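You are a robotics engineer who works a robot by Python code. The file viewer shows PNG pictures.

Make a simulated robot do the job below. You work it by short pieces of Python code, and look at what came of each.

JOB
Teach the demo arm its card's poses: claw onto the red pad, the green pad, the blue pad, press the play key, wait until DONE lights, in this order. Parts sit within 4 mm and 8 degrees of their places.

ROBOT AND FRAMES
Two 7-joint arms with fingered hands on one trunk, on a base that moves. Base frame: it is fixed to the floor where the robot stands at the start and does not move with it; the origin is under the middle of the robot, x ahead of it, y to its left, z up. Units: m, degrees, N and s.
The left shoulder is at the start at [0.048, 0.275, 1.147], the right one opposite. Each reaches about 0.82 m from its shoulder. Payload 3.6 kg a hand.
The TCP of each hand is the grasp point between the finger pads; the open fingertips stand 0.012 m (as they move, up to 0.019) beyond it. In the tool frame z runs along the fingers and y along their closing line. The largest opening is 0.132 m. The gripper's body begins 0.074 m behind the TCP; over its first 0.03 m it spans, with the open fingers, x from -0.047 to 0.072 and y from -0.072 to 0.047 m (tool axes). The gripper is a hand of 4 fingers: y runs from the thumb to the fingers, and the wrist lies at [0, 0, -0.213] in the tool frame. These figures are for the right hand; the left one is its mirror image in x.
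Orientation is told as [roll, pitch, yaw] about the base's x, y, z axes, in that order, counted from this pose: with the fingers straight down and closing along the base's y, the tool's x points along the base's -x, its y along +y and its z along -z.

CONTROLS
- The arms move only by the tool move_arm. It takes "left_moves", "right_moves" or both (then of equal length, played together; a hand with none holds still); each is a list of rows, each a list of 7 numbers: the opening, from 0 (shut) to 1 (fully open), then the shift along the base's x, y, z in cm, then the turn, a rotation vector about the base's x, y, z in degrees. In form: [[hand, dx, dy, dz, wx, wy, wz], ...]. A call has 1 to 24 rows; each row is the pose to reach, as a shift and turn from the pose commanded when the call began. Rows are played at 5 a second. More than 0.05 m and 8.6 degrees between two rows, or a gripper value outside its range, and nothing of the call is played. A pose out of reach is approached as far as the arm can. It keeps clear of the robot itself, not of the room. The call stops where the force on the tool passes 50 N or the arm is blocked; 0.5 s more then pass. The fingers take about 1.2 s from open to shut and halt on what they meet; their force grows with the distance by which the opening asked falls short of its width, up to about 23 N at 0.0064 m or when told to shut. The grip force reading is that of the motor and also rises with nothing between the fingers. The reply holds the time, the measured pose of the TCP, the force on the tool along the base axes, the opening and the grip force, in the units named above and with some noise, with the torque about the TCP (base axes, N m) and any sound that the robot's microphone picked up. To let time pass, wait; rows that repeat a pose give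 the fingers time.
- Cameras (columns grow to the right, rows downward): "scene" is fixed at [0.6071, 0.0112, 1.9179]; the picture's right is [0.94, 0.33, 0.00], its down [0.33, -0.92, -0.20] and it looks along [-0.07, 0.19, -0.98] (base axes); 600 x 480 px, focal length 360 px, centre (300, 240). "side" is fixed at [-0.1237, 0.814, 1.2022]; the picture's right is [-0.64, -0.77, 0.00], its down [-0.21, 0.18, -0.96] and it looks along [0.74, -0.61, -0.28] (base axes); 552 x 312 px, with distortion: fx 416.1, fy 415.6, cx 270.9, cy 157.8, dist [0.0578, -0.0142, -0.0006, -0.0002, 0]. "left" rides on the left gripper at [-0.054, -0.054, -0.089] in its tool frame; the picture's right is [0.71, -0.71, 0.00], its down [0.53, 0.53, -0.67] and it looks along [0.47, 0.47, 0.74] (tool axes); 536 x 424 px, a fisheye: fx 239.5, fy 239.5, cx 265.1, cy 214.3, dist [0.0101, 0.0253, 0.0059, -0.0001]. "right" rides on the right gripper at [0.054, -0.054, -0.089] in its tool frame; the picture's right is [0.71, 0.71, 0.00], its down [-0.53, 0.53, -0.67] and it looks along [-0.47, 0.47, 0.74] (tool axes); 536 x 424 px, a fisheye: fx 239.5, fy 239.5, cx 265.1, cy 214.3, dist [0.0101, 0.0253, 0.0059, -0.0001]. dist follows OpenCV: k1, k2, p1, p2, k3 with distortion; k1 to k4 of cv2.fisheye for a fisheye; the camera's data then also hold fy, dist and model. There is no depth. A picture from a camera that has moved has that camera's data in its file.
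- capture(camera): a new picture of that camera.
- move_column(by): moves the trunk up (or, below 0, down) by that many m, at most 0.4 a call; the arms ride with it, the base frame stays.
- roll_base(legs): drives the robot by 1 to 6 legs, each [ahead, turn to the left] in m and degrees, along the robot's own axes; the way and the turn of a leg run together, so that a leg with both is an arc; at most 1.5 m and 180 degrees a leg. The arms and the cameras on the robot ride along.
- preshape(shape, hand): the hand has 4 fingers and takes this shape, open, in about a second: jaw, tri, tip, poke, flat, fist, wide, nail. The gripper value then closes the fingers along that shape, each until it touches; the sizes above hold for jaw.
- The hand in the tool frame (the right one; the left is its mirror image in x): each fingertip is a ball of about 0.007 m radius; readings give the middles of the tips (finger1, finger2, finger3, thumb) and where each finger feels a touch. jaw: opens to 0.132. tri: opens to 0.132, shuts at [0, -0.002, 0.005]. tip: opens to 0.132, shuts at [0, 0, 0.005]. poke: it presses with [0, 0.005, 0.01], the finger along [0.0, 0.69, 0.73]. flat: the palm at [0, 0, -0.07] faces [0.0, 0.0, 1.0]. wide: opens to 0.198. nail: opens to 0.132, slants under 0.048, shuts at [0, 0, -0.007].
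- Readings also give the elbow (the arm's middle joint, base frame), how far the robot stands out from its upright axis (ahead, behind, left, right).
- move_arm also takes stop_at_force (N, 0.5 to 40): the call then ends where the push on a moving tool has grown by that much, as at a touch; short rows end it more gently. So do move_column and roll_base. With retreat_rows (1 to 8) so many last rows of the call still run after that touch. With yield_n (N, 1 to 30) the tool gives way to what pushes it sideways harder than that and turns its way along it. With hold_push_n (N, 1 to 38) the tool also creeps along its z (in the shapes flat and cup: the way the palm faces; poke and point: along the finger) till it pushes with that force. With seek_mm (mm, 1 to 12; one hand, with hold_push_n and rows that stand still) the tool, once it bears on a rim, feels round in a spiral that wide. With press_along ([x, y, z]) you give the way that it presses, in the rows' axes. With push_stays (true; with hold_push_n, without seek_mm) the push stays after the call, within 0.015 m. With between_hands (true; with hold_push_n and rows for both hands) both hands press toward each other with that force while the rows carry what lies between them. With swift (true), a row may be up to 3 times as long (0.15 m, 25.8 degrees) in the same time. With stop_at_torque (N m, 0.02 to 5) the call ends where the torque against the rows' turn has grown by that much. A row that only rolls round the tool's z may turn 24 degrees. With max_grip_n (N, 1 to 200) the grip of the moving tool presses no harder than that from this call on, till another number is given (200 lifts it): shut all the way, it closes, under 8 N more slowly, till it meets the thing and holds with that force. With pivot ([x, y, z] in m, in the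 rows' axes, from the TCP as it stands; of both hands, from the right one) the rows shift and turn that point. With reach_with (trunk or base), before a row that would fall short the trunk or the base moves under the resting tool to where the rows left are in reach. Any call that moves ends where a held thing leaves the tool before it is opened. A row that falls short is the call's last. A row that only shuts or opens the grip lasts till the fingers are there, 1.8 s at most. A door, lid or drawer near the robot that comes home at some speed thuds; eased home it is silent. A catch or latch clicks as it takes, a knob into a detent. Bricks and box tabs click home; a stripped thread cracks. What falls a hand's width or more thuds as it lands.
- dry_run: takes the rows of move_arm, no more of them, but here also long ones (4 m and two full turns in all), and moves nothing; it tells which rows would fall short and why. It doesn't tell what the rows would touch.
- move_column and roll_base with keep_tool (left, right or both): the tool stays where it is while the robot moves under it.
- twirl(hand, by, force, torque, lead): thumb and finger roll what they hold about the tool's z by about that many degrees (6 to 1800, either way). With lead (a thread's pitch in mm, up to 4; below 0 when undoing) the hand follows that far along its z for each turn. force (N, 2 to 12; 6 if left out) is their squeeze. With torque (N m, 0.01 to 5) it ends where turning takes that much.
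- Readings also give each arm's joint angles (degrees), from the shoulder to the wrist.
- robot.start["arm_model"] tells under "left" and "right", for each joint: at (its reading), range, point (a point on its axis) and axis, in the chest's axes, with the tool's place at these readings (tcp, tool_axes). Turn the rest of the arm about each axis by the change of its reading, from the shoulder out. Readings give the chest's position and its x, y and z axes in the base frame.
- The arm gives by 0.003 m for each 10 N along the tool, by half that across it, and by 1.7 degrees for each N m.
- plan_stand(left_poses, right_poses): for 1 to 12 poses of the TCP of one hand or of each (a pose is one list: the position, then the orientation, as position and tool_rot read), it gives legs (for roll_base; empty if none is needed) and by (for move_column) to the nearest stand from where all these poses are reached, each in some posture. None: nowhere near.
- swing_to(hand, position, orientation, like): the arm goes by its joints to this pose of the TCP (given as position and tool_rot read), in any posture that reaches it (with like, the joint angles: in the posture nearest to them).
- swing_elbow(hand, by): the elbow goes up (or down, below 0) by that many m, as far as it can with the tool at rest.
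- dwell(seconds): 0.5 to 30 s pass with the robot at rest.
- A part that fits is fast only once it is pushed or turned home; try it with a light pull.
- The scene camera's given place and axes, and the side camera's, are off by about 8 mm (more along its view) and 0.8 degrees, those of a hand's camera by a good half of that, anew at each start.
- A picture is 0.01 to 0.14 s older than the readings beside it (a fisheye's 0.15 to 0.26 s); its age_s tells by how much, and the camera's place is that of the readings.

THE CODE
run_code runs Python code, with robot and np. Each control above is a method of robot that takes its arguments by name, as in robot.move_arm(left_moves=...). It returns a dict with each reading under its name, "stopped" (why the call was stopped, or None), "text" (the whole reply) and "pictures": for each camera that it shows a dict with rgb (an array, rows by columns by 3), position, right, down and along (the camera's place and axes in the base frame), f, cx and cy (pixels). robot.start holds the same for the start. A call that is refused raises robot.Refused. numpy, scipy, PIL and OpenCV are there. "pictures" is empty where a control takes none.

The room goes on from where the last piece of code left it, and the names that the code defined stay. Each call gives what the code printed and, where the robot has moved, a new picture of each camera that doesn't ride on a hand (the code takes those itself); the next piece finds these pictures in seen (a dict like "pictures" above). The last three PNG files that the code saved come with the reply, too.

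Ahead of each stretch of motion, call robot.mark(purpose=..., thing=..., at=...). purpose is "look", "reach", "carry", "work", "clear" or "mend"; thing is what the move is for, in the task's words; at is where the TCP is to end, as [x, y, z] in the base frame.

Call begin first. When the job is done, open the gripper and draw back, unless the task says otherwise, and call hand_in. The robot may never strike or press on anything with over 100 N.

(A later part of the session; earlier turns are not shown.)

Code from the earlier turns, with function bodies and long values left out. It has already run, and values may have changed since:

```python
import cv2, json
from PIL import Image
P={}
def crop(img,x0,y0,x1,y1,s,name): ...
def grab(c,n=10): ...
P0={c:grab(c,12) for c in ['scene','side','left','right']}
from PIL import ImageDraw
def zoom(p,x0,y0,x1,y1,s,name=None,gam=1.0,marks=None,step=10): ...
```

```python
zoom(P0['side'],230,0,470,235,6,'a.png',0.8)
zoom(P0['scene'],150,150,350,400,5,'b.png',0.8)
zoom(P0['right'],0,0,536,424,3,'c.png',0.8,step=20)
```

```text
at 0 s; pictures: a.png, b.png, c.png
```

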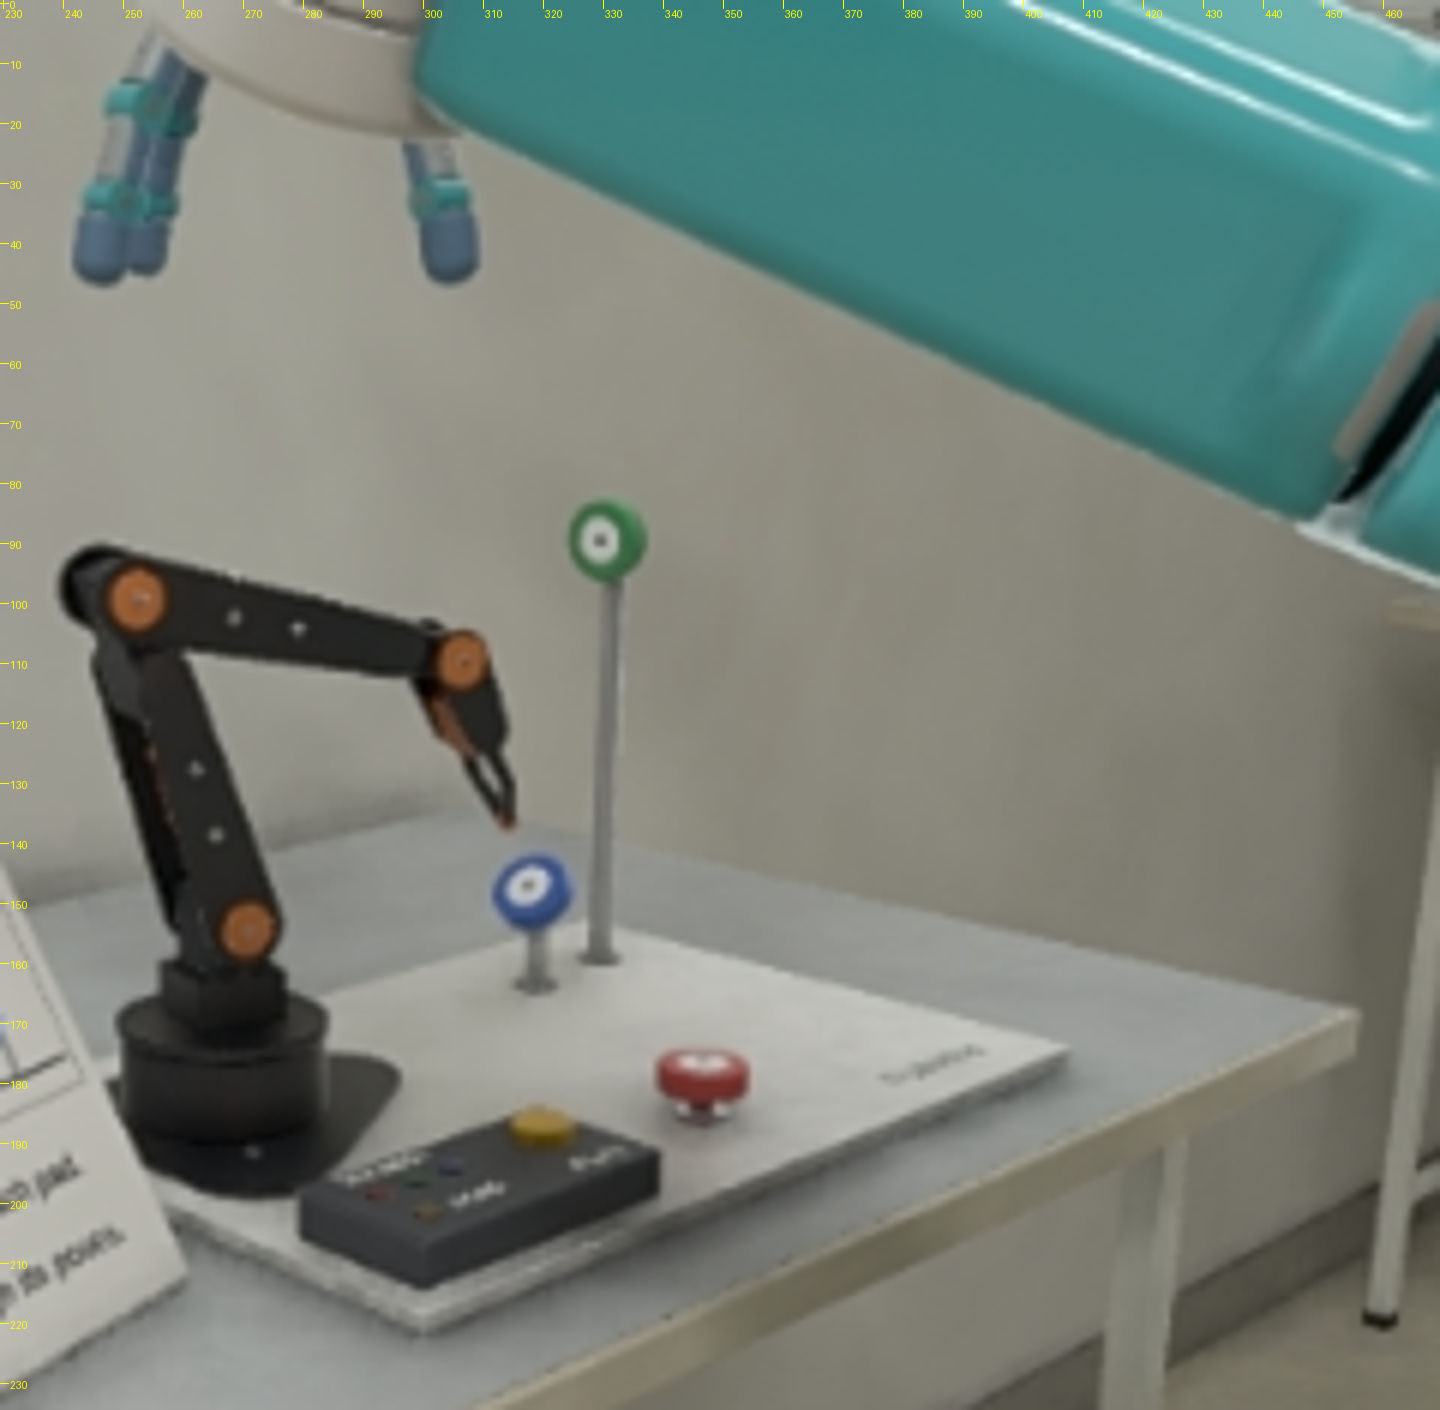

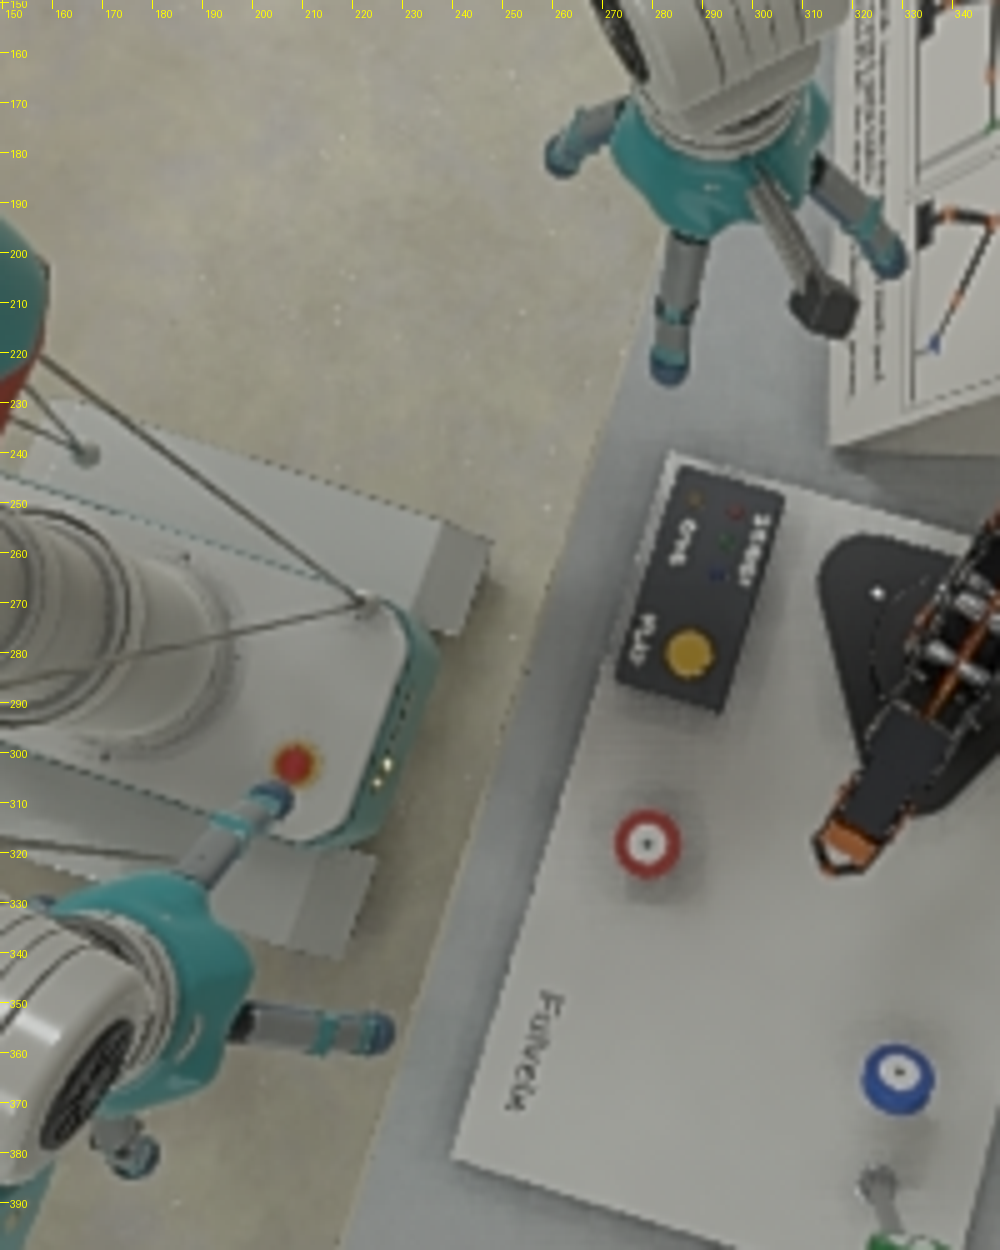

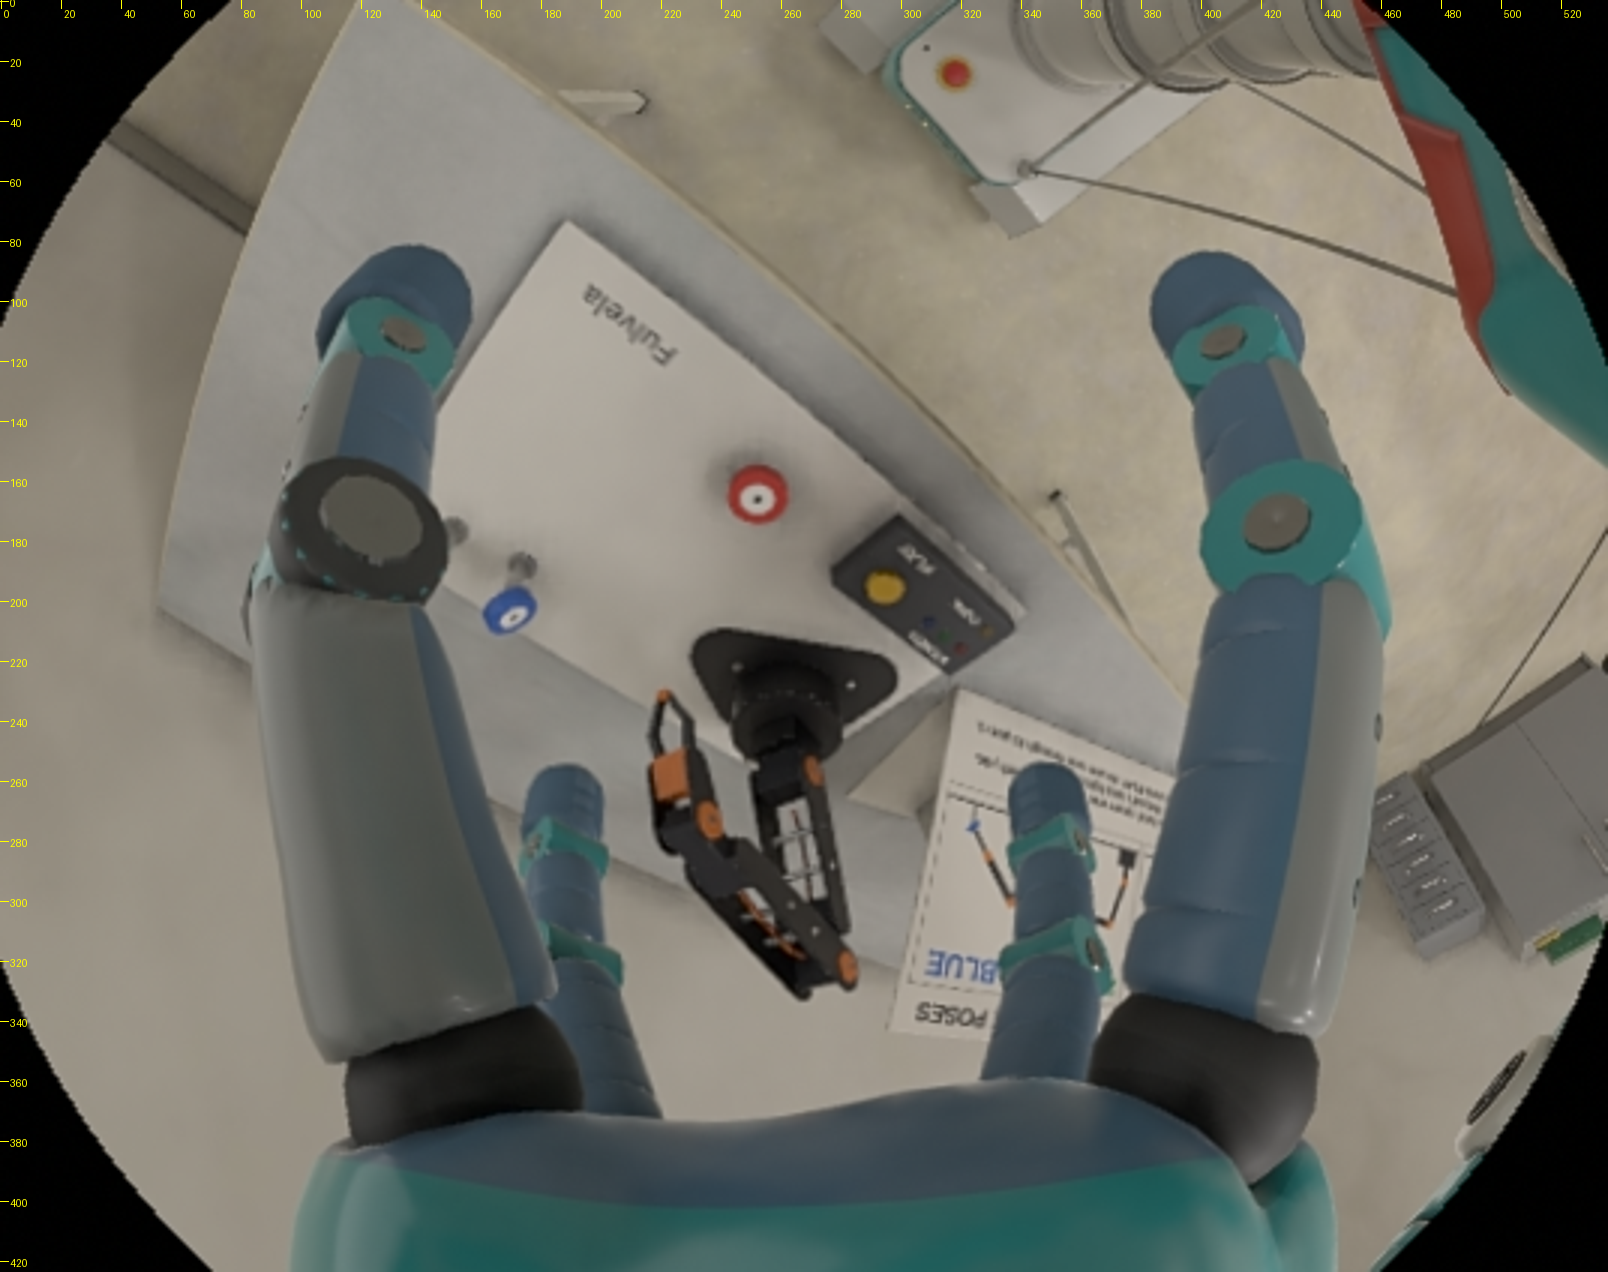

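```python
from scipy.spatial.transform import Rotation as Rot
from scipy.optimize import least_squares
np.set_printoptions(precision=4,suppress=True,linewidth=160)
R0=np.diag([-1.,1,-1])
def toolR(rpy): return Rot.from_euler('xyz',rpy,degrees=True).as_matrix()@R0
def rpy_of(R): return Rot.from_matrix(R@R0.T).as_euler('xyz',degrees=True)
def camRT(p,d=None):
    R=np.array([p['right'],p['down'],p['along']],float).T
    u,_,vt=np.linalg.svd(R);R=u@vt
    t=np.array(p['position'],float)
    if d is not None:
        t=t+R@d[:3]; R=R@Rot.from_rotvec(d[3:6]).as_matrix()
    return R,t
def proj(p,X,d=None):
    R,t=camRT(p,d)
    X=np.atleast_2d(X);c=(X-t)@R
    f=p['f'];fy=p.get('fy',f);m=p.get('model')
    if m=='fisheye':
        r=np.hypot(c[:,0],c[:,1]);th=np.arctan2(r,c[:,2]);k=p['dist']
        td=th*(1+k[0]*th**2+k[1]*th**4+k[2]*th**6+k[3]*th**8)
        x=c[:,0]/np.maximum(r,1e-12)*td;y=c[:,1]/np.maximum(r,1e-12)*td
    else:
        x=c[:,0]/c[:,2];y=c[:,1]/c[:,2]
        if m=='radial':
            k1,k2,p1,p2,k3=p['dist'];r2=x*x+y*y;g=1+k1*r2+k2*r2**2+k3*r2**3
            x,y=x*g+2*p1*x*y+p2*(r2+2*x*x),y*g+p1*(r2+2*y*y)+2*p2*x*y
    return np.stack([f*x+p['cx'],fy*y+p['cy']],1)
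obs={'side':dict(green=(329.6,89.4),blue=(317.5,147.06),red=(346.6,176.2),tip=(314.05,136.6),wcap=(306.9,109.7),ecap=(252.7,99.05),scap=(270.9,154.5),
 fs1=(268.5,102.4),fs2=(279.2,104.2),us1=(262.05,127.7),ps1=(271.5,191.4),play=(319.9,186.5),lr=(292.3,198.6),lg=(298.8,196.6),lb=(304.4,194.4),ld=(300.6,201.6),
 gfoot=(329.4,159.2),bfoot=(318.7,163.5),bx2=(279.4,199.5),bx1=(300.3,206.7),bx4=(339.5,191.4),B4=(407.8,174.0),B1=(300.2,219.2),B3=(329.2,152.7),card1=(260.8,212.3),T1=(455.8,168.2),card2=(206.3,94.0),card3=(14.0,127.3)),
'right':dict(red=(252.1,165.9),blue=(170.7,205.3),tip=(220.5,231.3),wcap=(237.0,272.5),ecap=(282.2,322.3),scap=(270.8,256.2),fs1=(271.3,309.7),fs2=(263.3,301.0),us1=(277,287.8),ps1=(283.2,227.7),
 play=(294.5,195.8),lr=(319.5,215.7),lg=(314.3,211.3),lb=(309.2,206.8),ld=(328.3,210.0),gfoot=(151.2,176.5),bfoot=(173.7,188.0),bx2=(315.8,224.5),bx1=(338,208.2),B1=(341.7,203.7),B4=(188.5,73.2),card1=(319.2,229),estop=(317.8,23.8),card2=(296,343)),
'scene':dict(red=(279.0,318.3),play=(287.4,280.2),lr=(296.5,251.9),lg=(294.7,258),lb=(292.9,264.3),ld=(288.3,249.4),ps1=(324.9,268.0),tip=(315,324.2),B1=(283.5,239.5),bx1=(285.7,242.5),bx2=(306.6,249.1),bx4=(272.4,285.7),
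 blue=(329.4,363.8),green=(331.7,397.7),gfoot=(325,386.5),B4=(239.5,381),B3=(339,412.5),card1=(315.2,238.3),estop=(208.3,302.3),T1=(204.5,442.5),card2=(380.5,218.5),card3=(378,70)),
'left':dict(play=(321.9,9.1),lr=(281.4,44.9),lg=(289.8,36.8),lb=(298.2,28.8),ld=(292.2,55.4),bx2=(262.6,42.2),bx1=(290.6,68.5),bx4=(348.2,17.4),B1=(289.9,75.2),ps1=(247.2,-0.2),card1=(240.6,52.8),estop=(371.9,66.1))}
S=robot.start
def tips(r,h):
    return np.array(r[h+'_position'])+np.array(r[h+'_fingertips'])@toolR(r[h+'_tool_rot']).T
TL,TR=tips(S,'left'),tips(S,'right')
for c in P0: print(c,proj(P0[c],TL).round(1).tolist(),proj(P0[c],TR).round(1).tolist())
```

```text
scene [[327.6, 194.9], [307.1, 154.2], [264.5, 173.5], [283.9, 215.1]] [[156.0, 323.8], [202.0, 301.4], [221.2, 347.4], [174.9, 371.1]]
side [[259.1, 48.4], [251.4, 50.3], [308.0, 50.0], [309.3, 48.8]] [[464.7, 60.0], [415.3, 60.5], [405.5, 58.4], [449.3, 58.0]]
left [[139.2, 106.3], [185.9, 260.9], [339.1, 261.2], [387.5, 105.4]] [[659.4, 81.4], [627.5, 48.3], [680.2, -87.9], [712.2, -26.4]]
right [[342.6, 379.9], [392.4, 371.4], [419.1, 356.9], [361.4, 367.5]] [[390.3, 111.1], [343.7, 264.1], [191.7, 263.7], [141.8, 112.7]]
at 0 s; pictures: none, as the robot has not moved
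```

```python
ftobs=[('scene','left',0,(327.1,201.3),.8),('scene','left',2,(261.9,181.1),.8),('scene','left',3,(283.3,222.9),.8),('scene','right',1,(203.9,309.3),.8),('scene','right',2,(224.7,355.9),.8),('scene','right',3,(176.9,381.1),1.),
('side','left',0,(253.8,41.5),.8),('side','left',1,(246.3,42.5),.8),('side','left',2,(304.3,42.2),.8),
('right','right',0,(403.5,103.5),3),('right','right',1,(348.5,267),2),('right','right',2,(187.5,267),2),('right','right',3,(137,101),3)]
names=sorted({k for c in obs for k in obs[c]})
def tri(ps,uvs,ds=None,x0=(0.6,0,0.85)):
    ds=ds or [None]*len(ps)
    r=least_squares(lambda X:np.concatenate([proj(p,X,d)[0]-u for p,u,d in zip(ps,uvs,ds)]),x0)
    return r.x,r.fun
X0={n:tri([P0[c] for c in obs if n in obs[c]],[obs[c][n] for c in obs if n in obs[c]])[0] for n in names}
cams=['scene','side','left','right']
sig={'scene':[.006,.006,.012,.01,.01,.01],'side':[.006,.006,.012,.01,.01,.01],'left':[.003,.003,.005,.006,.006,.006],'right':[.003,.003,.005,.006,.006,.006]}
loose={'card2','card3','T1','B1','B3','B4','bx1','bx2','bx4','card1','estop'}
def res(x,rep=False):
    D={c:x[6*i:6*i+6] for i,c in enumerate(cams)}
    a,b=x[24:26]
    X={n:x[26+3*i:29+3*i] for i,n in enumerate(names)}
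    out=[]
    for c in cams:
        out.append(D[c]/sig[c])
        for n,u in obs[c].items():
            e=proj(P0[c],X[n],D[c])[0]-u
            s=(0.8 if n in loose else 0.35)*(3 if n in('card2','card3','T1') else 1)
            if rep and np.abs(e).max()>0.6: print(c,n,e)
            out.append(e/s)
    for c,h,i,u,s in ftobs:
        t=np.array(S[h+'_fingertips'][i]);t=np.round(t/0.073)*0.073;t[2]=0.005
        t=t+a*np.array([t[0],t[1],0])/0.073+[0,0,b]
        e=proj(P0[c],np.array(S[h+'_position'])+toolR(S[h+'_tool_rot'])@t,D[c])[0]-u
        if rep: print(c,h,i,e)
        out.append(e/s)
    out.append([(a-0.002)/.003,b/.003])
    zs=[X[n][2] for n in ['B1','B3','B4','gfoot','bfoot']]
    out.append((np.array(zs)-np.mean(zs))/0.002)
    zs=[X[n][2] for n in ['lr','lg','lb','ld','bx1','bx2','bx4']]
    out.append((np.array(zs)-np.mean(zs))/0.0015)
    return np.concatenate(out)
x0=np.concatenate([np.zeros(26)]+[X0[n] for n in names])
sol=least_squares(res,x0,loss='soft_l1',x_scale=0.01)
res(sol.x,True)
D={c:sol.x[6*i:6*i+6] for i,c in enumerate(cams)}
L={n:sol.x[26+3*i:29+3*i] for i,n in enumerate(names)}
cov=np.linalg.inv(sol.jac.T@sol.jac);sd=np.sqrt(np.diag(cov))
print(D,sol.x[24:26])
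for i,n in enumerate(names): print(n,L[n],sd[26+3*i:29+3*i])
```

```text
scene B3 [-0.7383  0.2198]
scene card1 [-0.1882  0.695 ]
scene T1 [-0.6847  0.0991]
scene card3 [ 0.3898 -0.6781]
side bx2 [-0.2407 -1.2017]
side B3 [-1.278  -0.1141]
side T1 [-0.6934  0.1477]
right bx1 [-0.1369  1.4213]
scene left 0 [0.1155 0.3081]
scene left 2 [-0.0125  0.0783]
scene left 3 [-0.0732  0.0971]
scene right 1 [-0.098  -0.0913]
scene right 2 [-0.1848  0.161 ]
scene right 3 [-0.0289 -0.3963]
side left 0 [-0.2044 -0.2874]
side left 1 [-0.1126 -0.0189]
side left 2 [0.0223 0.1478]
right right 0 [ 0.1443 -0.0006]
right right 1 [ 0.0155 -0.8186]
right right 2 [ 0.5344 -0.3121]
right right 3 [-1.2848  1.1894]
{'scene': array([ 0.0018, -0.0075, -0.0046,  0.0088, -0.001 ,  0.0208]), 'side': array([ 0.0028,  0.0017, -0.002 , -0.0146,  0.0066,  0.005 ]), 'left': array([ 0.0015, -0.0005, -0.0025,  0.0024, -0.0006,  0.0033]), 'right': array([-0.0016,  0.0001,  0.0055, -0.0038,  0.0041,  0.001 ])} [ 0.0017 -0.0006]
B1 [0.4755 0.2271 0.8064] [0.002  0.002  0.0034]
B3 [ 0.7897 -0.2049  0.8076] [0.004  0.0031 0.004 ]
B4 [ 0.4906 -0.213   0.8079] [0.0019 0.0021 0.0038]
T1 [ 0.4496 -0.4047  0.7942] [0.0058 0.0076 0.0094]
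bfoot [ 0.7227 -0.0903  0.8083] [0.0024 0.0019 0.0036]
blue [ 0.7201 -0.0801  0.8642] [0.002  0.0016 0.0033]
bx1 [0.487  0.2163 0.8281] [0.0019 0.002  0.0031]
bx2 [0.5552 0.2183 0.8273] [0.0019 0.0019 0.0034]
bx4 [0.4917 0.0785 0.8286] [0.0019 0.002  0.0032]
card1 [0.5702 0.262  0.8001] [0.0021 0.0021 0.0036]
card2 [0.7153 0.3053 1.0619] [0.0046 0.0044 0.005 ]
card3 [0.5983 0.7092 1.0607] [0.0069 0.0041 0.0046]
ecap [0.6686 0.205  1.0461] [0.0015 0.0015 0.0027]
estop [ 0.1701 -0.0561  0.221 ] [0.0063 0.0039 0.0178]
fs1 [0.6595 0.1628 1.0338] [0.0014 0.0014 0.0027]
fs2 [0.6527 0.1337 1.0269] [0.0014 0.0014 0.0027]
gfoot [ 0.7323 -0.1492  0.8085] [0.0023 0.0019 0.0036]
green [ 0.729  -0.1339  1.033 ] [0.0016 0.0014 0.0032]
lb [0.531  0.159  0.8292] [0.0016 0.0016 0.0029]
ld [0.5035 0.1986 0.8301] [0.0016 0.0016 0.0029]
lg [0.5303 0.1789 0.8291] [0.0016 0.0016 0.0029]
lr [0.5298 0.1992 0.8293] [0.0016 0.0016 0.0029]
play [0.5309 0.1069 0.8364] [0.0016 0.0015 0.0029]
ps1 [0.6278 0.1815 0.8128] [0.0018 0.0017 0.0032]
red [ 0.5428 -0.007   0.8339] [0.0016 0.0015 0.0031]
scap [0.6547 0.1599 0.9009] [0.0017 0.0016 0.0029]
tip [0.6467 0.0121 0.9264] [0.0016 0.0014 0.003 ]
us1 [0.6604 0.1833 0.9733] [0.0016 0.0015 0.0027]
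wcap [0.6363 0.0529 1.0063] [0.0014 0.0013 0.0027]
at 0 s; pictures: none, as the robot has not moved
```

```python
ex=L['card2']-L['card3'];W=np.linalg.norm(ex);ex/=W
ey=L['card1']-L['card2'];print(W,np.linalg.norm(ey),np.degrees(np.arccos(ex@ey/np.linalg.norm(ey))))
ey-=ex*(ex@ey);H=np.linalg.norm(ey);ey/=H
sc=3600
gx,gy=np.meshgrid(np.arange(int(W*sc))/sc,np.arange(int(H*sc))/sc)
XX=L['card3']+gx[...,None]*ex+gy[...,None]*ey
for c,nm in [('side','a.png'),('scene','b.png')]:
    uv=proj(P0[c],XX.reshape(-1,3),D[c]).reshape(gx.shape+(2,)).astype(np.float32)
    im=cv2.remap(P0[c]['rgb'].astype(np.float32),uv[...,0],uv[...,1],cv2.INTER_CUBIC)
    Image.fromarray(np.clip(im*1.2,0,255).astype(np.uint8)).save(nm)
```

```text
0.4204516841919281 0.30242204741977147 89.90394769410281
at 0 s; pictures: a.png, b.png
```

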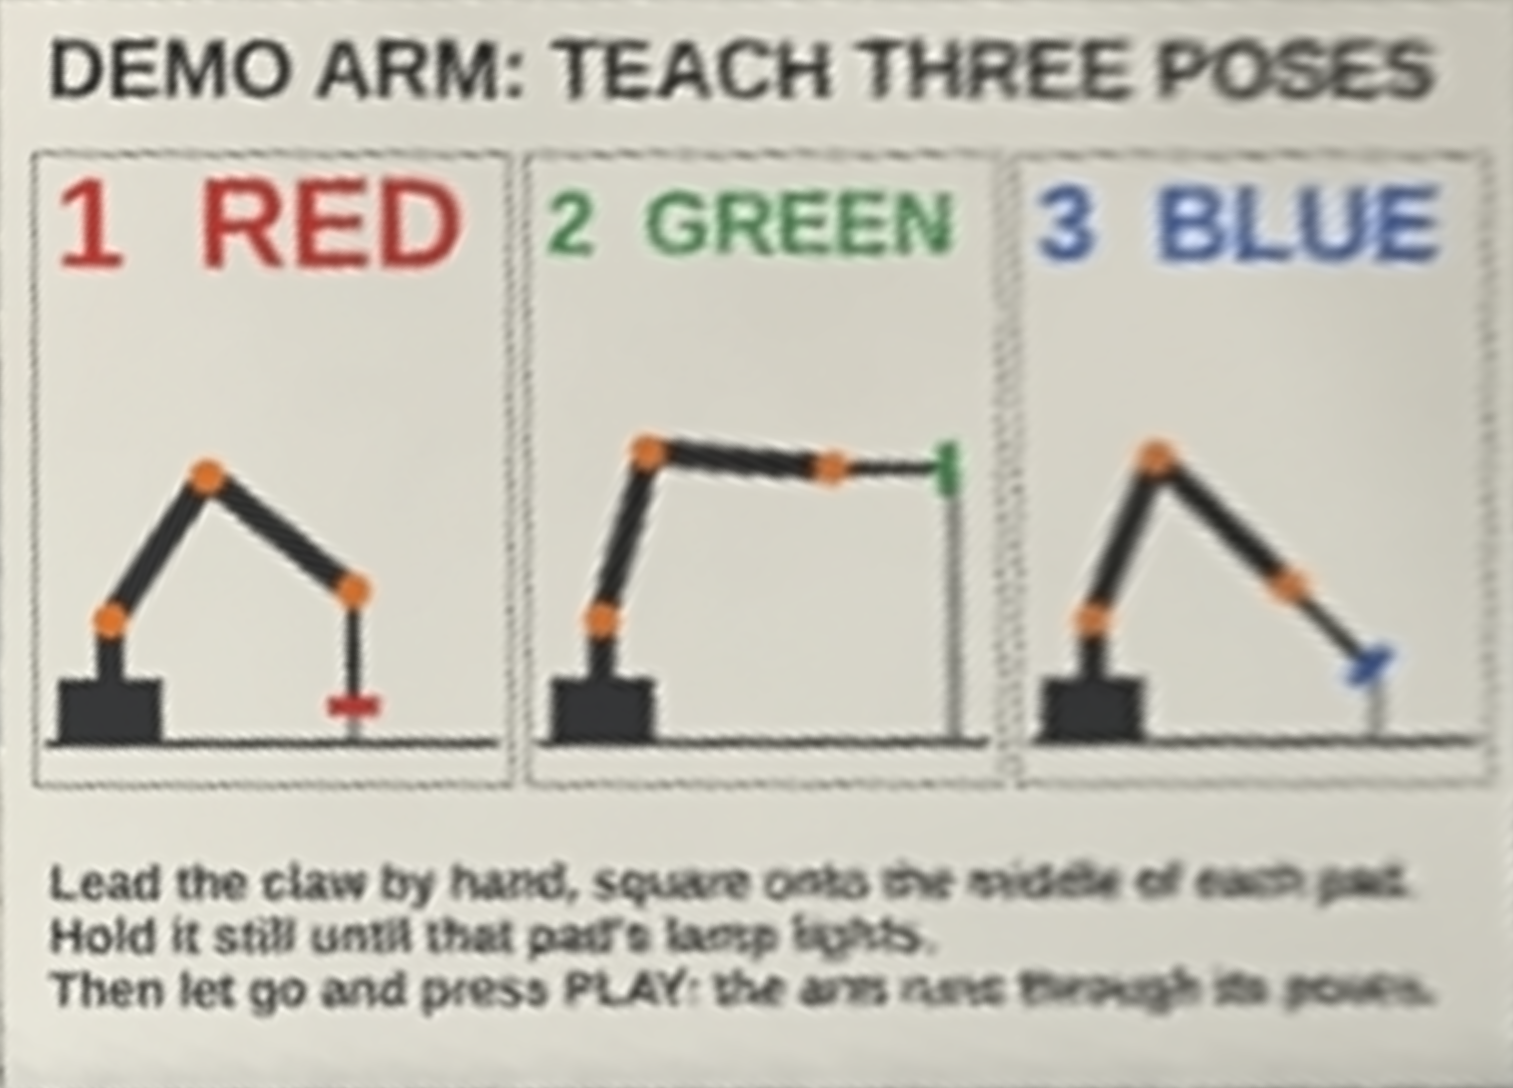

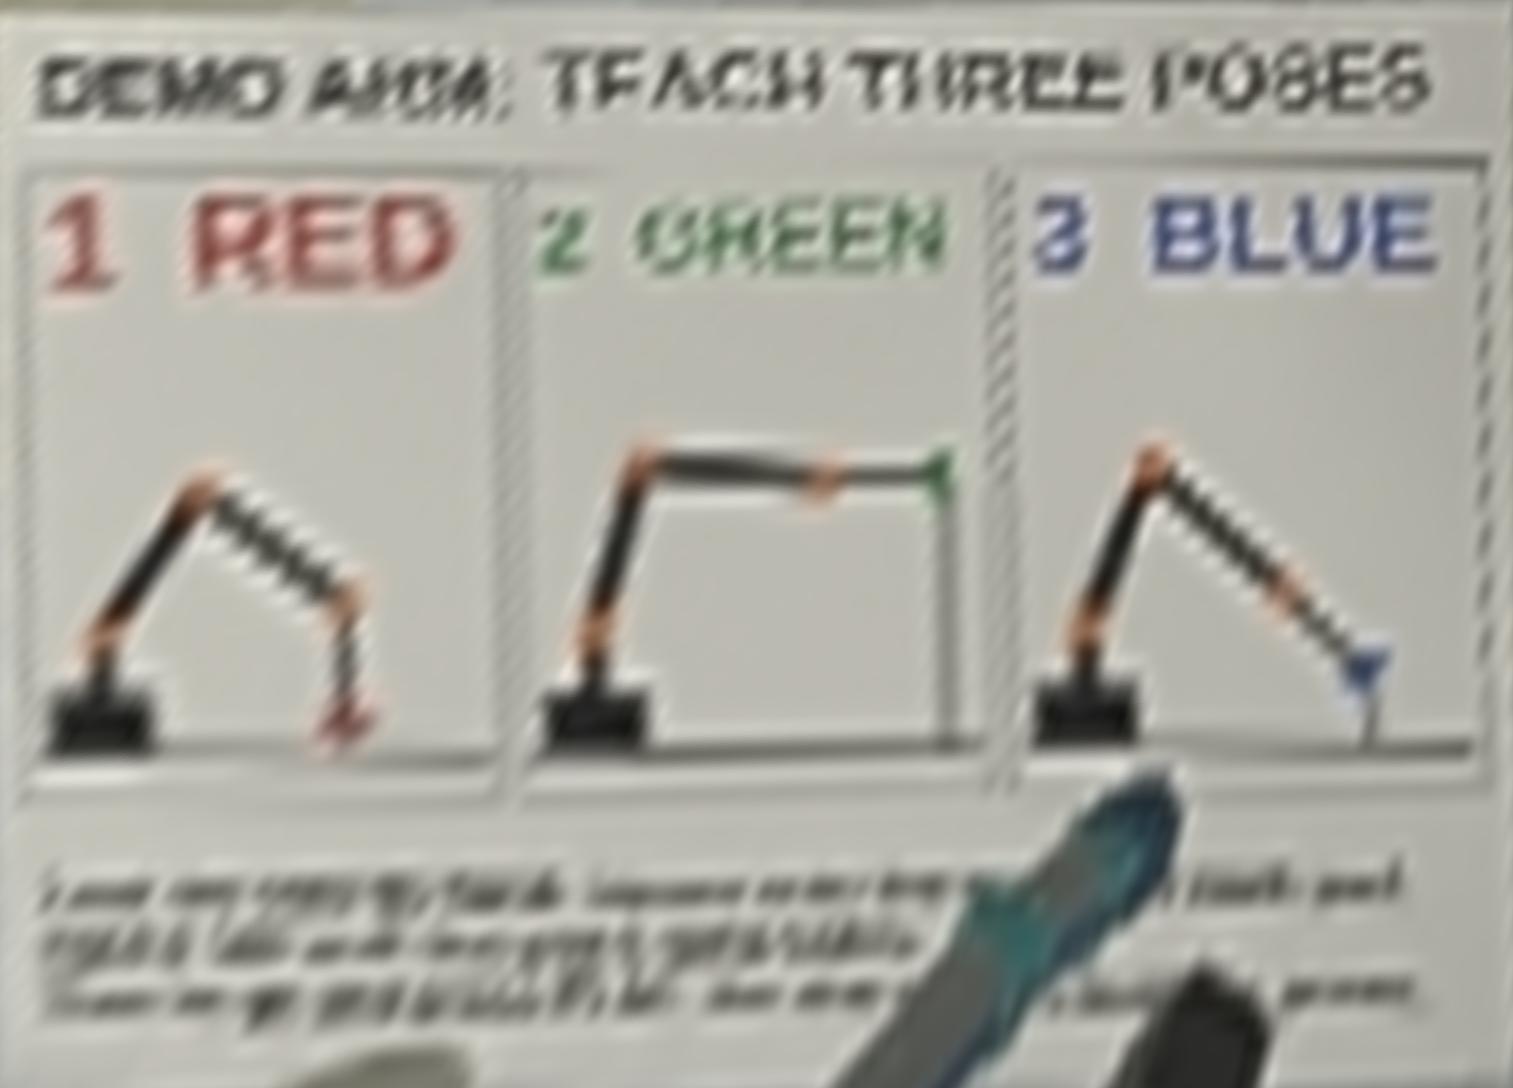

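```python
Z=np.array([0,0,1.])
def un(phi):
    c,s=np.cos(np.radians(phi)),np.sin(np.radians(phi));return np.array([c,s,0]),np.array([-s,c,0])
def clawax(phi,th):
    u,n=un(phi);c,s=np.cos(np.radians(th)),np.sin(np.radians(th))
    return u*c-Z*s,n,u*s+Z*c     # a (along claw), n (lateral, away from robot), b (claw's back)
def demo(B,phi,t1,t2,t3,L1=.15,L2=.16,L3=.09):
    E=B+L1*clawax(phi,t1)[0];Wp=E+L2*clawax(phi,t2)[0];T=Wp+L3*clawax(phi,t3)[0]
    return E,Wp,T
def r2(x):
    B=x[:3];phi,t1,t2,t3,L1,L2,L3,w0,w1,w2=x[3:]
    E,Wp,T=demo(B,phi,t1,t2,t3,L1,L2,L3);n=un(phi)[1]
    o=[B-w0*n-L['scap'],E-w1*n-L['ecap'],Wp-w2*n-L['wcap'],T-L['tip']]
    o.append([(np.linalg.norm((L[k]-B)[:2])-r*L2/.16)*.5 for k,r in [('red',.209),('green',.290),('blue',.234)]])
    # far caps seen from above
    o.append((proj(P0['scene'],E+w1*n,D['scene'])[0]-(363.7,260.2))*.001)
    o.append((proj(P0['scene'],Wp+w2*n,D['scene'])[0]-(330.5,313.5))*.001)
    o.append((proj(P0['scene'],E-w1*n,D['scene'])[0]-(349.7,252.0))*.001)
    o.append((proj(P0['scene'],Wp-w2*n,D['scene'])[0]-(318.5,307.5))*.001)
    return np.concatenate(o)
s2=least_squares(r2,[.676,.155,.9,-102,-108,14,65,.15,.16,.09,.02,.02,.02]);print(s2.x,s2.fun*1000)
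B=s2.x[:3];phi0,t1,t2,th0=s2.x[3:7]
E,Wp,T=demo(B,*s2.x[3:10])
a,n,b=clawax(phi0,th0)
def circ(c,ax1,ax2,r,k=24): return np.array([c+r*(np.cos(t)*ax1+np.sin(t)*ax2) for t in np.linspace(0,2*np.pi,k,endpoint=False)])
def box(s0,s1,w,t): return np.array([Wp+s*a+i*w*n+j*t*b for s in(s0,s1) for i in(-1,1) for j in(-1,1)])
M=np.vstack([box(.015,.043,.014,.012),circ(np.array([B[0],B[1],.857]),np.array([1,0,0]),np.array([0,1,0]),.042),T])
zoom(P0['side'],240,85,330,195,11,'a.png',0.55,proj(P0['side'],M,D['side']))
zoom(P0['right'],205,215,290,300,14,'b.png',0.55,proj(P0['right'],M,D['right']))
zoom(P0['scene'],305,240,375,330,12,'c.png',0.55,proj(P0['scene'],M,D['scene']))
for k in ['red','green','blue']:
    v=L[k]-B;print(k,np.degrees(np.arctan2(v[1],v[0])),np.hypot(v[0],v[1]),v[2])
```

```text
[   0.6783    0.154     0.9009 -102.6924 -108.2893   14.4096   64.8845    0.1531    0.1612    0.088     0.0242    0.0204    0.0182] [-0.1164 -0.517   0.      0.2914  0.3724  0.1243  0.5037 -0.2887 -0.1936 -0.3368  0.0759 -0.     -0.0157  0.1084  1.0566  0.354  -0.4324 -0.1802  1.4851
 -0.1131 -0.6141 -0.7879 -0.1568]
red -130.07556391856073 0.21048117802976615 -0.06696499171438663
green -80.00874118688353 0.29231540379286486 0.13211751718687825
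blue -79.86307952171057 0.23780665988986802 -0.03669813145981493
at 0 s; pictures: a.png, b.png, c.png
```

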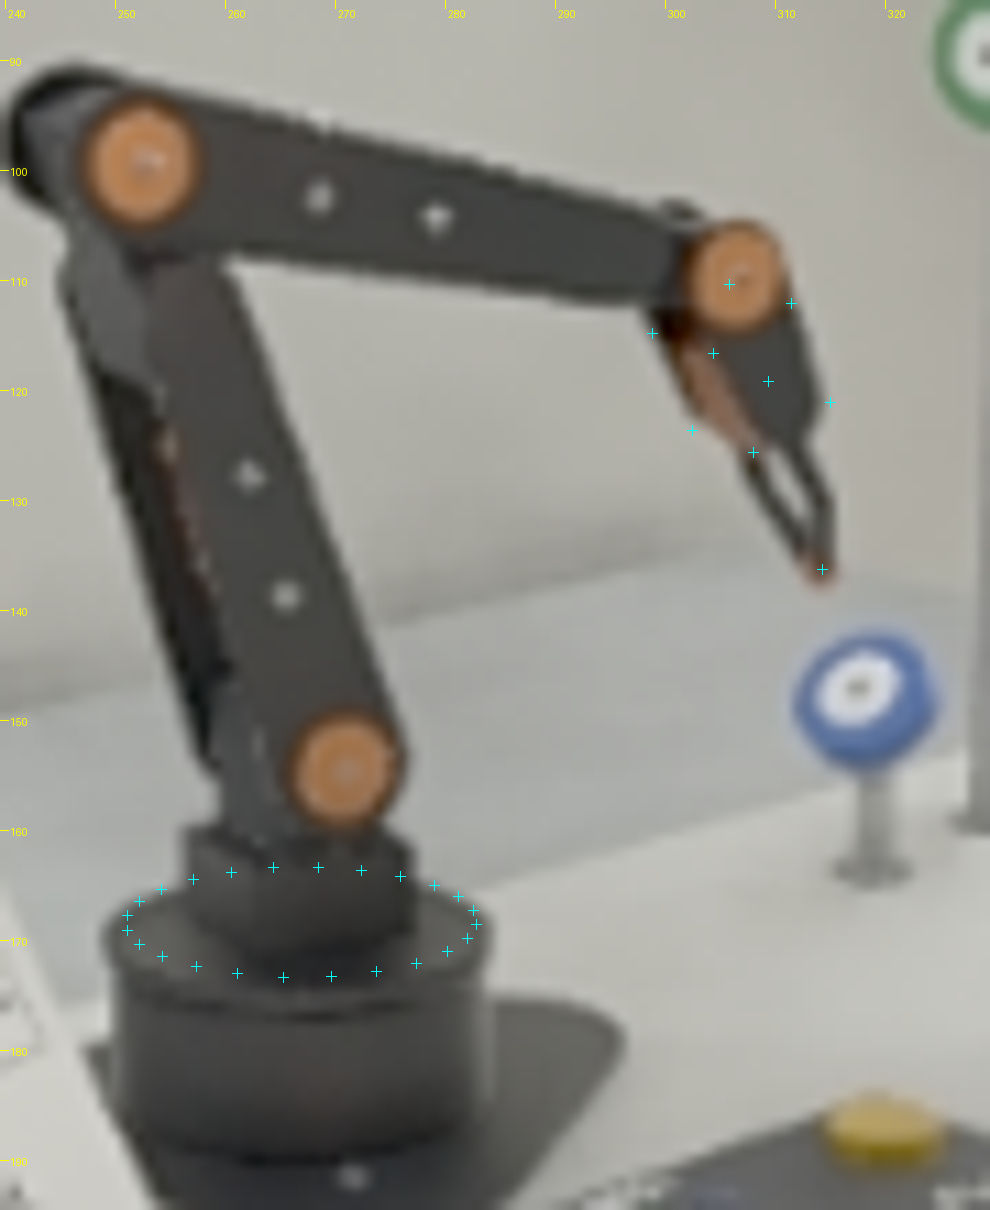

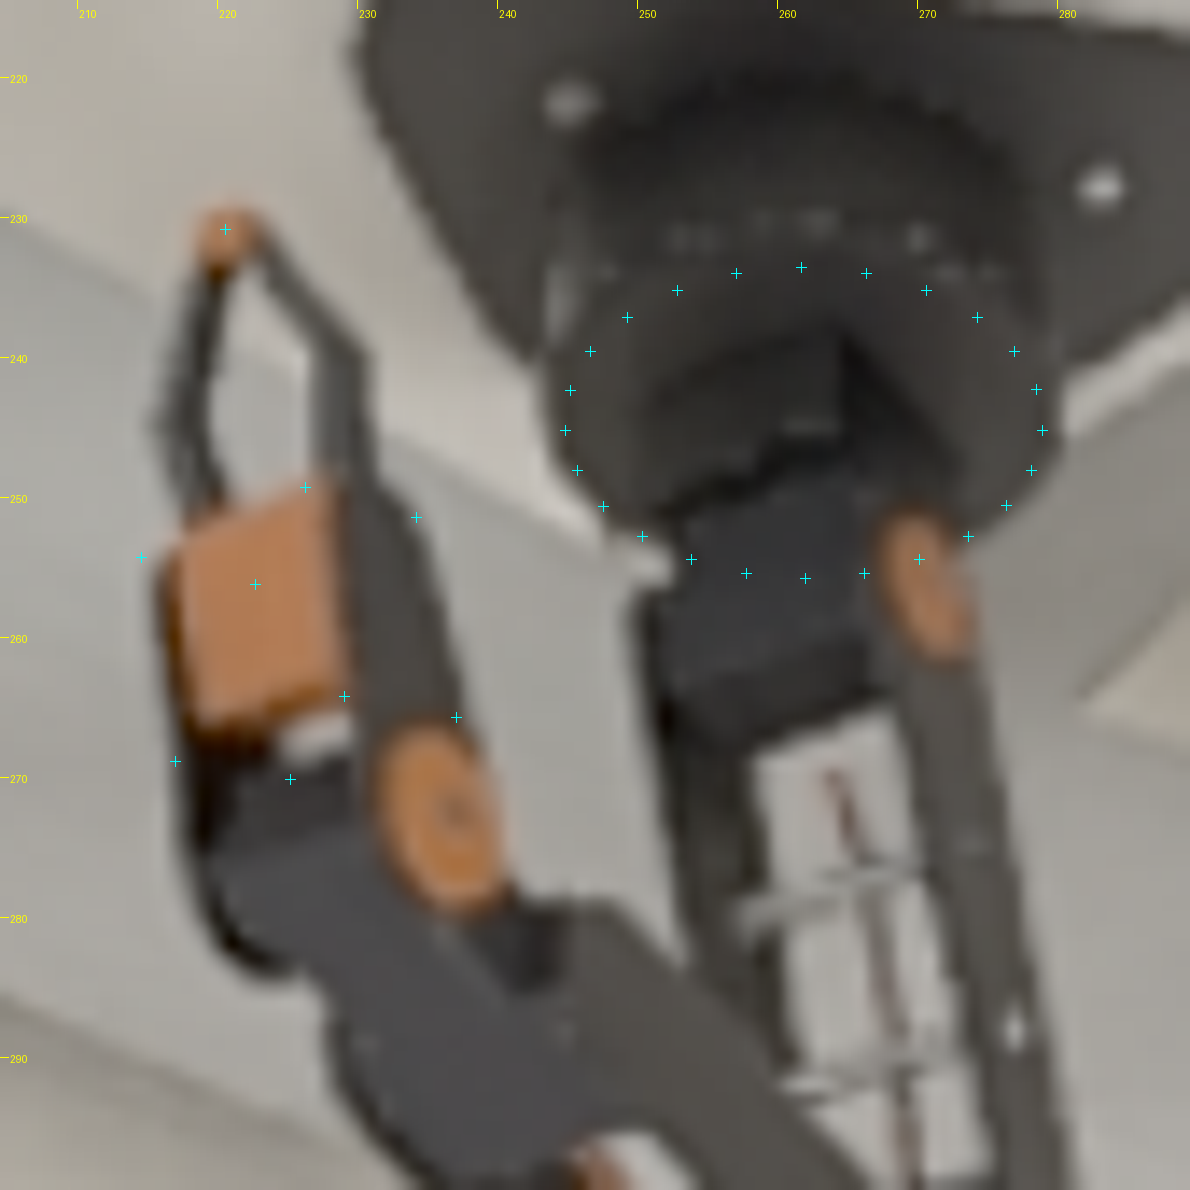

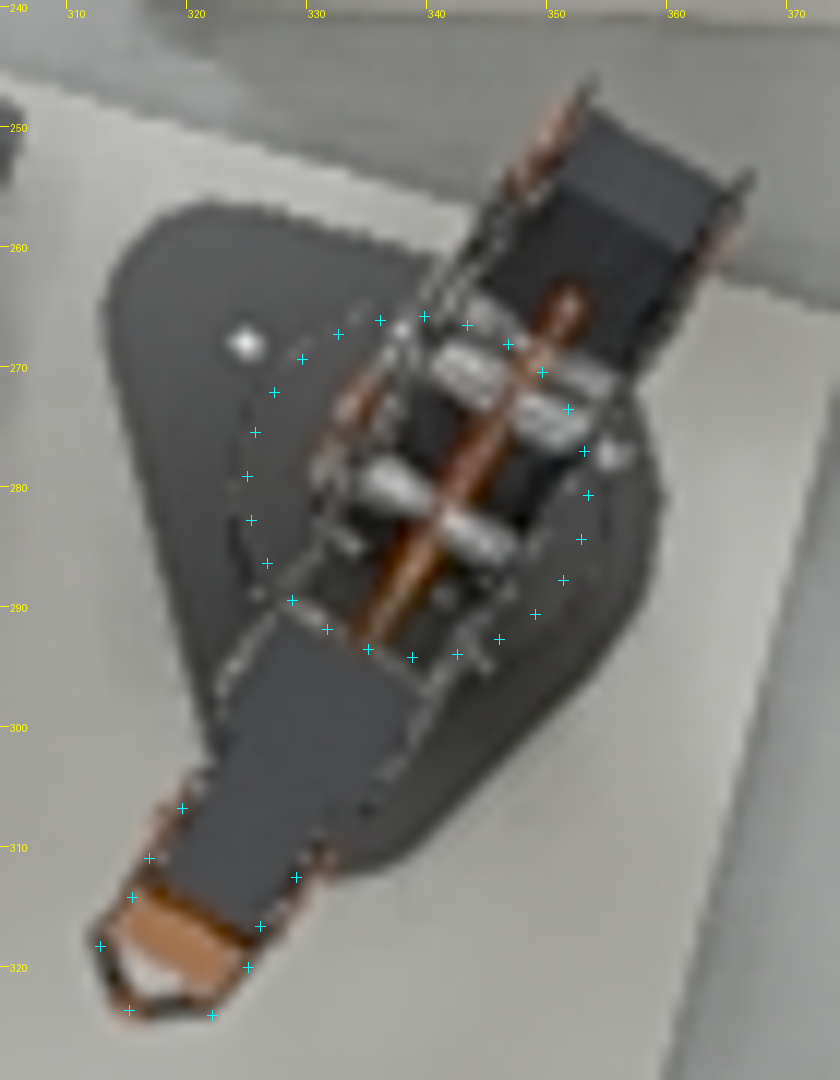

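```python
AM=S['arm_model']
def fk(q,h='left',r=S,allp=False):
    m=AM[h];R=np.eye(3);t=np.zeros(3);pts=[]
    for i in range(7):
        p=np.array(m['point'][i]);ax=np.array(m['axis'][i]);pts.append(R@p+t)
        Ri=Rot.from_rotvec(ax/np.linalg.norm(ax)*np.radians(q[i]-m['at'][i])).as_matrix()
        t=t+R@(p-Ri@p);R=R@Ri
    C=np.array(r['chest axes']).T;c=np.array(r['chest position'])
    pos=c+C@(R@np.array(m['tcp'])+t);Rt=C@R@np.array(m['tool_axes']).T
    if allp: return pos,Rt,np.array([c+C@p for p in pts])
    return pos,Rt
print(fk(S['left_joint angles'],allp=True))
print(S['chest axes'],AM['left']['tool_axes'])
```

```text
(array([0.5052, 0.2669, 1.1885]), array([[-0.9999,  0.0005,  0.0003],
       [ 0.0005,  1.    , -0.0005],
       [-0.0003, -0.0005, -0.9999]]), array([[0.0274, 0.2155, 1.1237],
       [0.0477, 0.2759, 1.1475],
       [0.1185, 0.3265, 1.1819],
       [0.2966, 0.4201, 1.2716],
       [0.3746, 0.3868, 1.3178],
       [0.5052, 0.267 , 1.4013],
       [0.5052, 0.267 , 1.3464]]))
[[0.9992, 0.0, -0.039], [0.0, 1.0, 0.0], [0.039, 0.0, 0.9992]] [[-0.9992, 0.0, -0.039], [0.0, 1.0, -0.0001], [0.039, -0.0001, -0.9992]]
at 0 s; pictures: none, as the robot has not moved
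```

```python
lo,hi=np.array(AM['left']['range']).T
def ik(pos,R,q0,w=0.002,r=S,qc=None):
    qc=(lo+hi)/2 if qc is None else qc
    def f(q):
        p,Rq=fk(q,r=r)
        return np.concatenate([(p-pos)*100,Rot.from_matrix(Rq@R.T).as_rotvec()*30,w*(q-q0),0.001*(q-qc)])
    s=least_squares(f,np.clip(q0,lo+1e-3,hi-1e-3),bounds=(lo,hi))
    return s.x,np.linalg.norm(s.fun[:6])
L3=0.092;SG=0.030
def handpose(Wp,phi,th,tau=35,sg=1,s=SG,back=0):
    a,n,b=clawax(phi,th);c,sn=np.cos(np.radians(tau)),np.sin(np.radians(tau))
    z=c*n+sn*a;y=sg*b;x=np.cross(y,z)
    return Wp+s*a-back*z,np.array([x,y,z]).T
pads={'red':(-130.1,90),'green':(-80,0),'blue':(-79.9,45)}
keys=[('pre',Wp,phi0,th0,.10),('grasp',Wp,phi0,th0,0)]+[(k,L[k]-L3*clawax(*pads[k])[0],*pads[k],0) for k in pads]
rng=np.random.default_rng(0)
for sg in (1,-1):
    sols=[]
    for t in range(12):
        q0=np.array(S['left_joint angles']) if t==0 else rng.uniform(lo,hi)
        q,e=ik(*handpose(Wp,phi0,th0,sg=sg,back=.1),q0,w=0.0003)
        if e<.05 and not any(np.abs(q-s).max()<25 for s in sols): sols.append(q)
    for q in sols:
        print('sg',sg)
        for nm,w_,ph,th,bk in keys:
            q,e=ik(*handpose(w_,ph,th,sg=sg,back=bk),q)
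            print('  ',nm,q.round(0),round(e,3),fk(q,allp=True)[2][3].round(3))
```

```text
sg 1
   pre [  96.   55.  -90.  112. -141.   44. -161.] 0.0 [0.315 0.428 1.212]
   grasp [  94.   40.  -94.   88. -142.   34. -163.] 0.001 [0.349 0.359 1.179]
   red [  95.   36. -106.  103. -162.   36. -172.] 0.001 [0.353 0.345 1.17 ]
   green [  63.   -2.  -18.   51. -164.   16. -172.] 4.44 [0.313 0.204 0.989]
   blue [  82.   12.  -83.   53. -164.   39. -135.] 0.005 [0.351 0.235 1.07 ]
sg 1
   pre [  50.   21.  -22.  110. -152.   82.  141.] 0.001 [0.292 0.342 0.949]
   grasp [  54.   14.  -25.   87. -156.   65.  136.] 0.001 [0.304 0.299 0.956]
   red [  44.   19.  -40.  102. -155.   63.  113.] 0.001 [0.265 0.335 0.916]
   green [  61.  -23.   19.   53. -164.   16.  144.] 1.644 [0.267 0.123 0.976]
   blue [  67.    3.  -37.   45. -164.   37.  172.] 4.428 [0.326 0.217 1.007]
sg 1
   pre [ 62.  40. -43. 111.  37. -68. -17.] 0.0 [0.312 0.415 1.038]
   grasp [ 64.  29. -48.  87.  34. -55. -23.] 0.0 [0.33  0.355 1.025]
   red [ 62.  34. -65. 103.  29. -51. -40.] 0.0 [0.318 0.38  1.014]
   green [ 59. -17.   0.  56. -10. -19.   6.] 0.004 [0.275 0.147 0.967]
   blue [ 58.  -9. -15.  52. -13. -40. -10.] 0.0 [0.286 0.177 0.961]
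sg -1
   pre [  69.   47.  -54.  111. -140.   62.   -8.] 0.001 [0.316 0.431 1.083]
   grasp [  71.   34.  -59.   87. -143.   50.  -14.] 0.001 [0.338 0.368 1.063]
   red [  67.   36.  -72.  103. -151.   48.  -33.] 0.001 [0.327 0.382 1.041]
   green [  61.  -23.   19.   53. -164.   16.  -36.] 1.64 [0.267 0.123 0.976]
   blue [  82.   12.  -83.   53. -164.   39.   45.] 0.012 [0.351 0.235 1.07 ]
sg -1
   pre [ 46. -23.  13. 110.  -2. -93.  96.] 0.0 [0.23  0.138 0.924]
   grasp [ 51. -21.  16.  86.  -1. -73.  96.] 0.0 [0.247 0.142 0.938]
   red [ 29. -15. -10. 101.   9. -76.  72.] 0.001 [0.177 0.183 0.864]
   green [ 60. -23.  13.  56.  -2. -18. 165.] 0.007 [0.263 0.122 0.972]
   blue [ 57. -22.  13.  52. -24. -36. 148.] 0.001 [0.26  0.128 0.963]
sg -1
   pre [ 133.   38. -140.  111.    4.  -26.  -93.] 0.001 [0.283 0.308 1.355]
   grasp [ 121.   26. -138.   87.    3.  -20.  -90.] 0.001 [0.328 0.258 1.287]
   red [ 122.   17. -142.  102.  -12.  -34. -105.] 0.001 [0.328 0.214 1.274]
   green [ 92.  15. -96.  57. -15. -38. -57.] 0.001 [0.358 0.235 1.125]
   blue [  96.    9. -114.   53.   26.  -33. -109.] 0.003 [0.353 0.205 1.131]
at 0 s; pictures: none, as the robot has not moved
```

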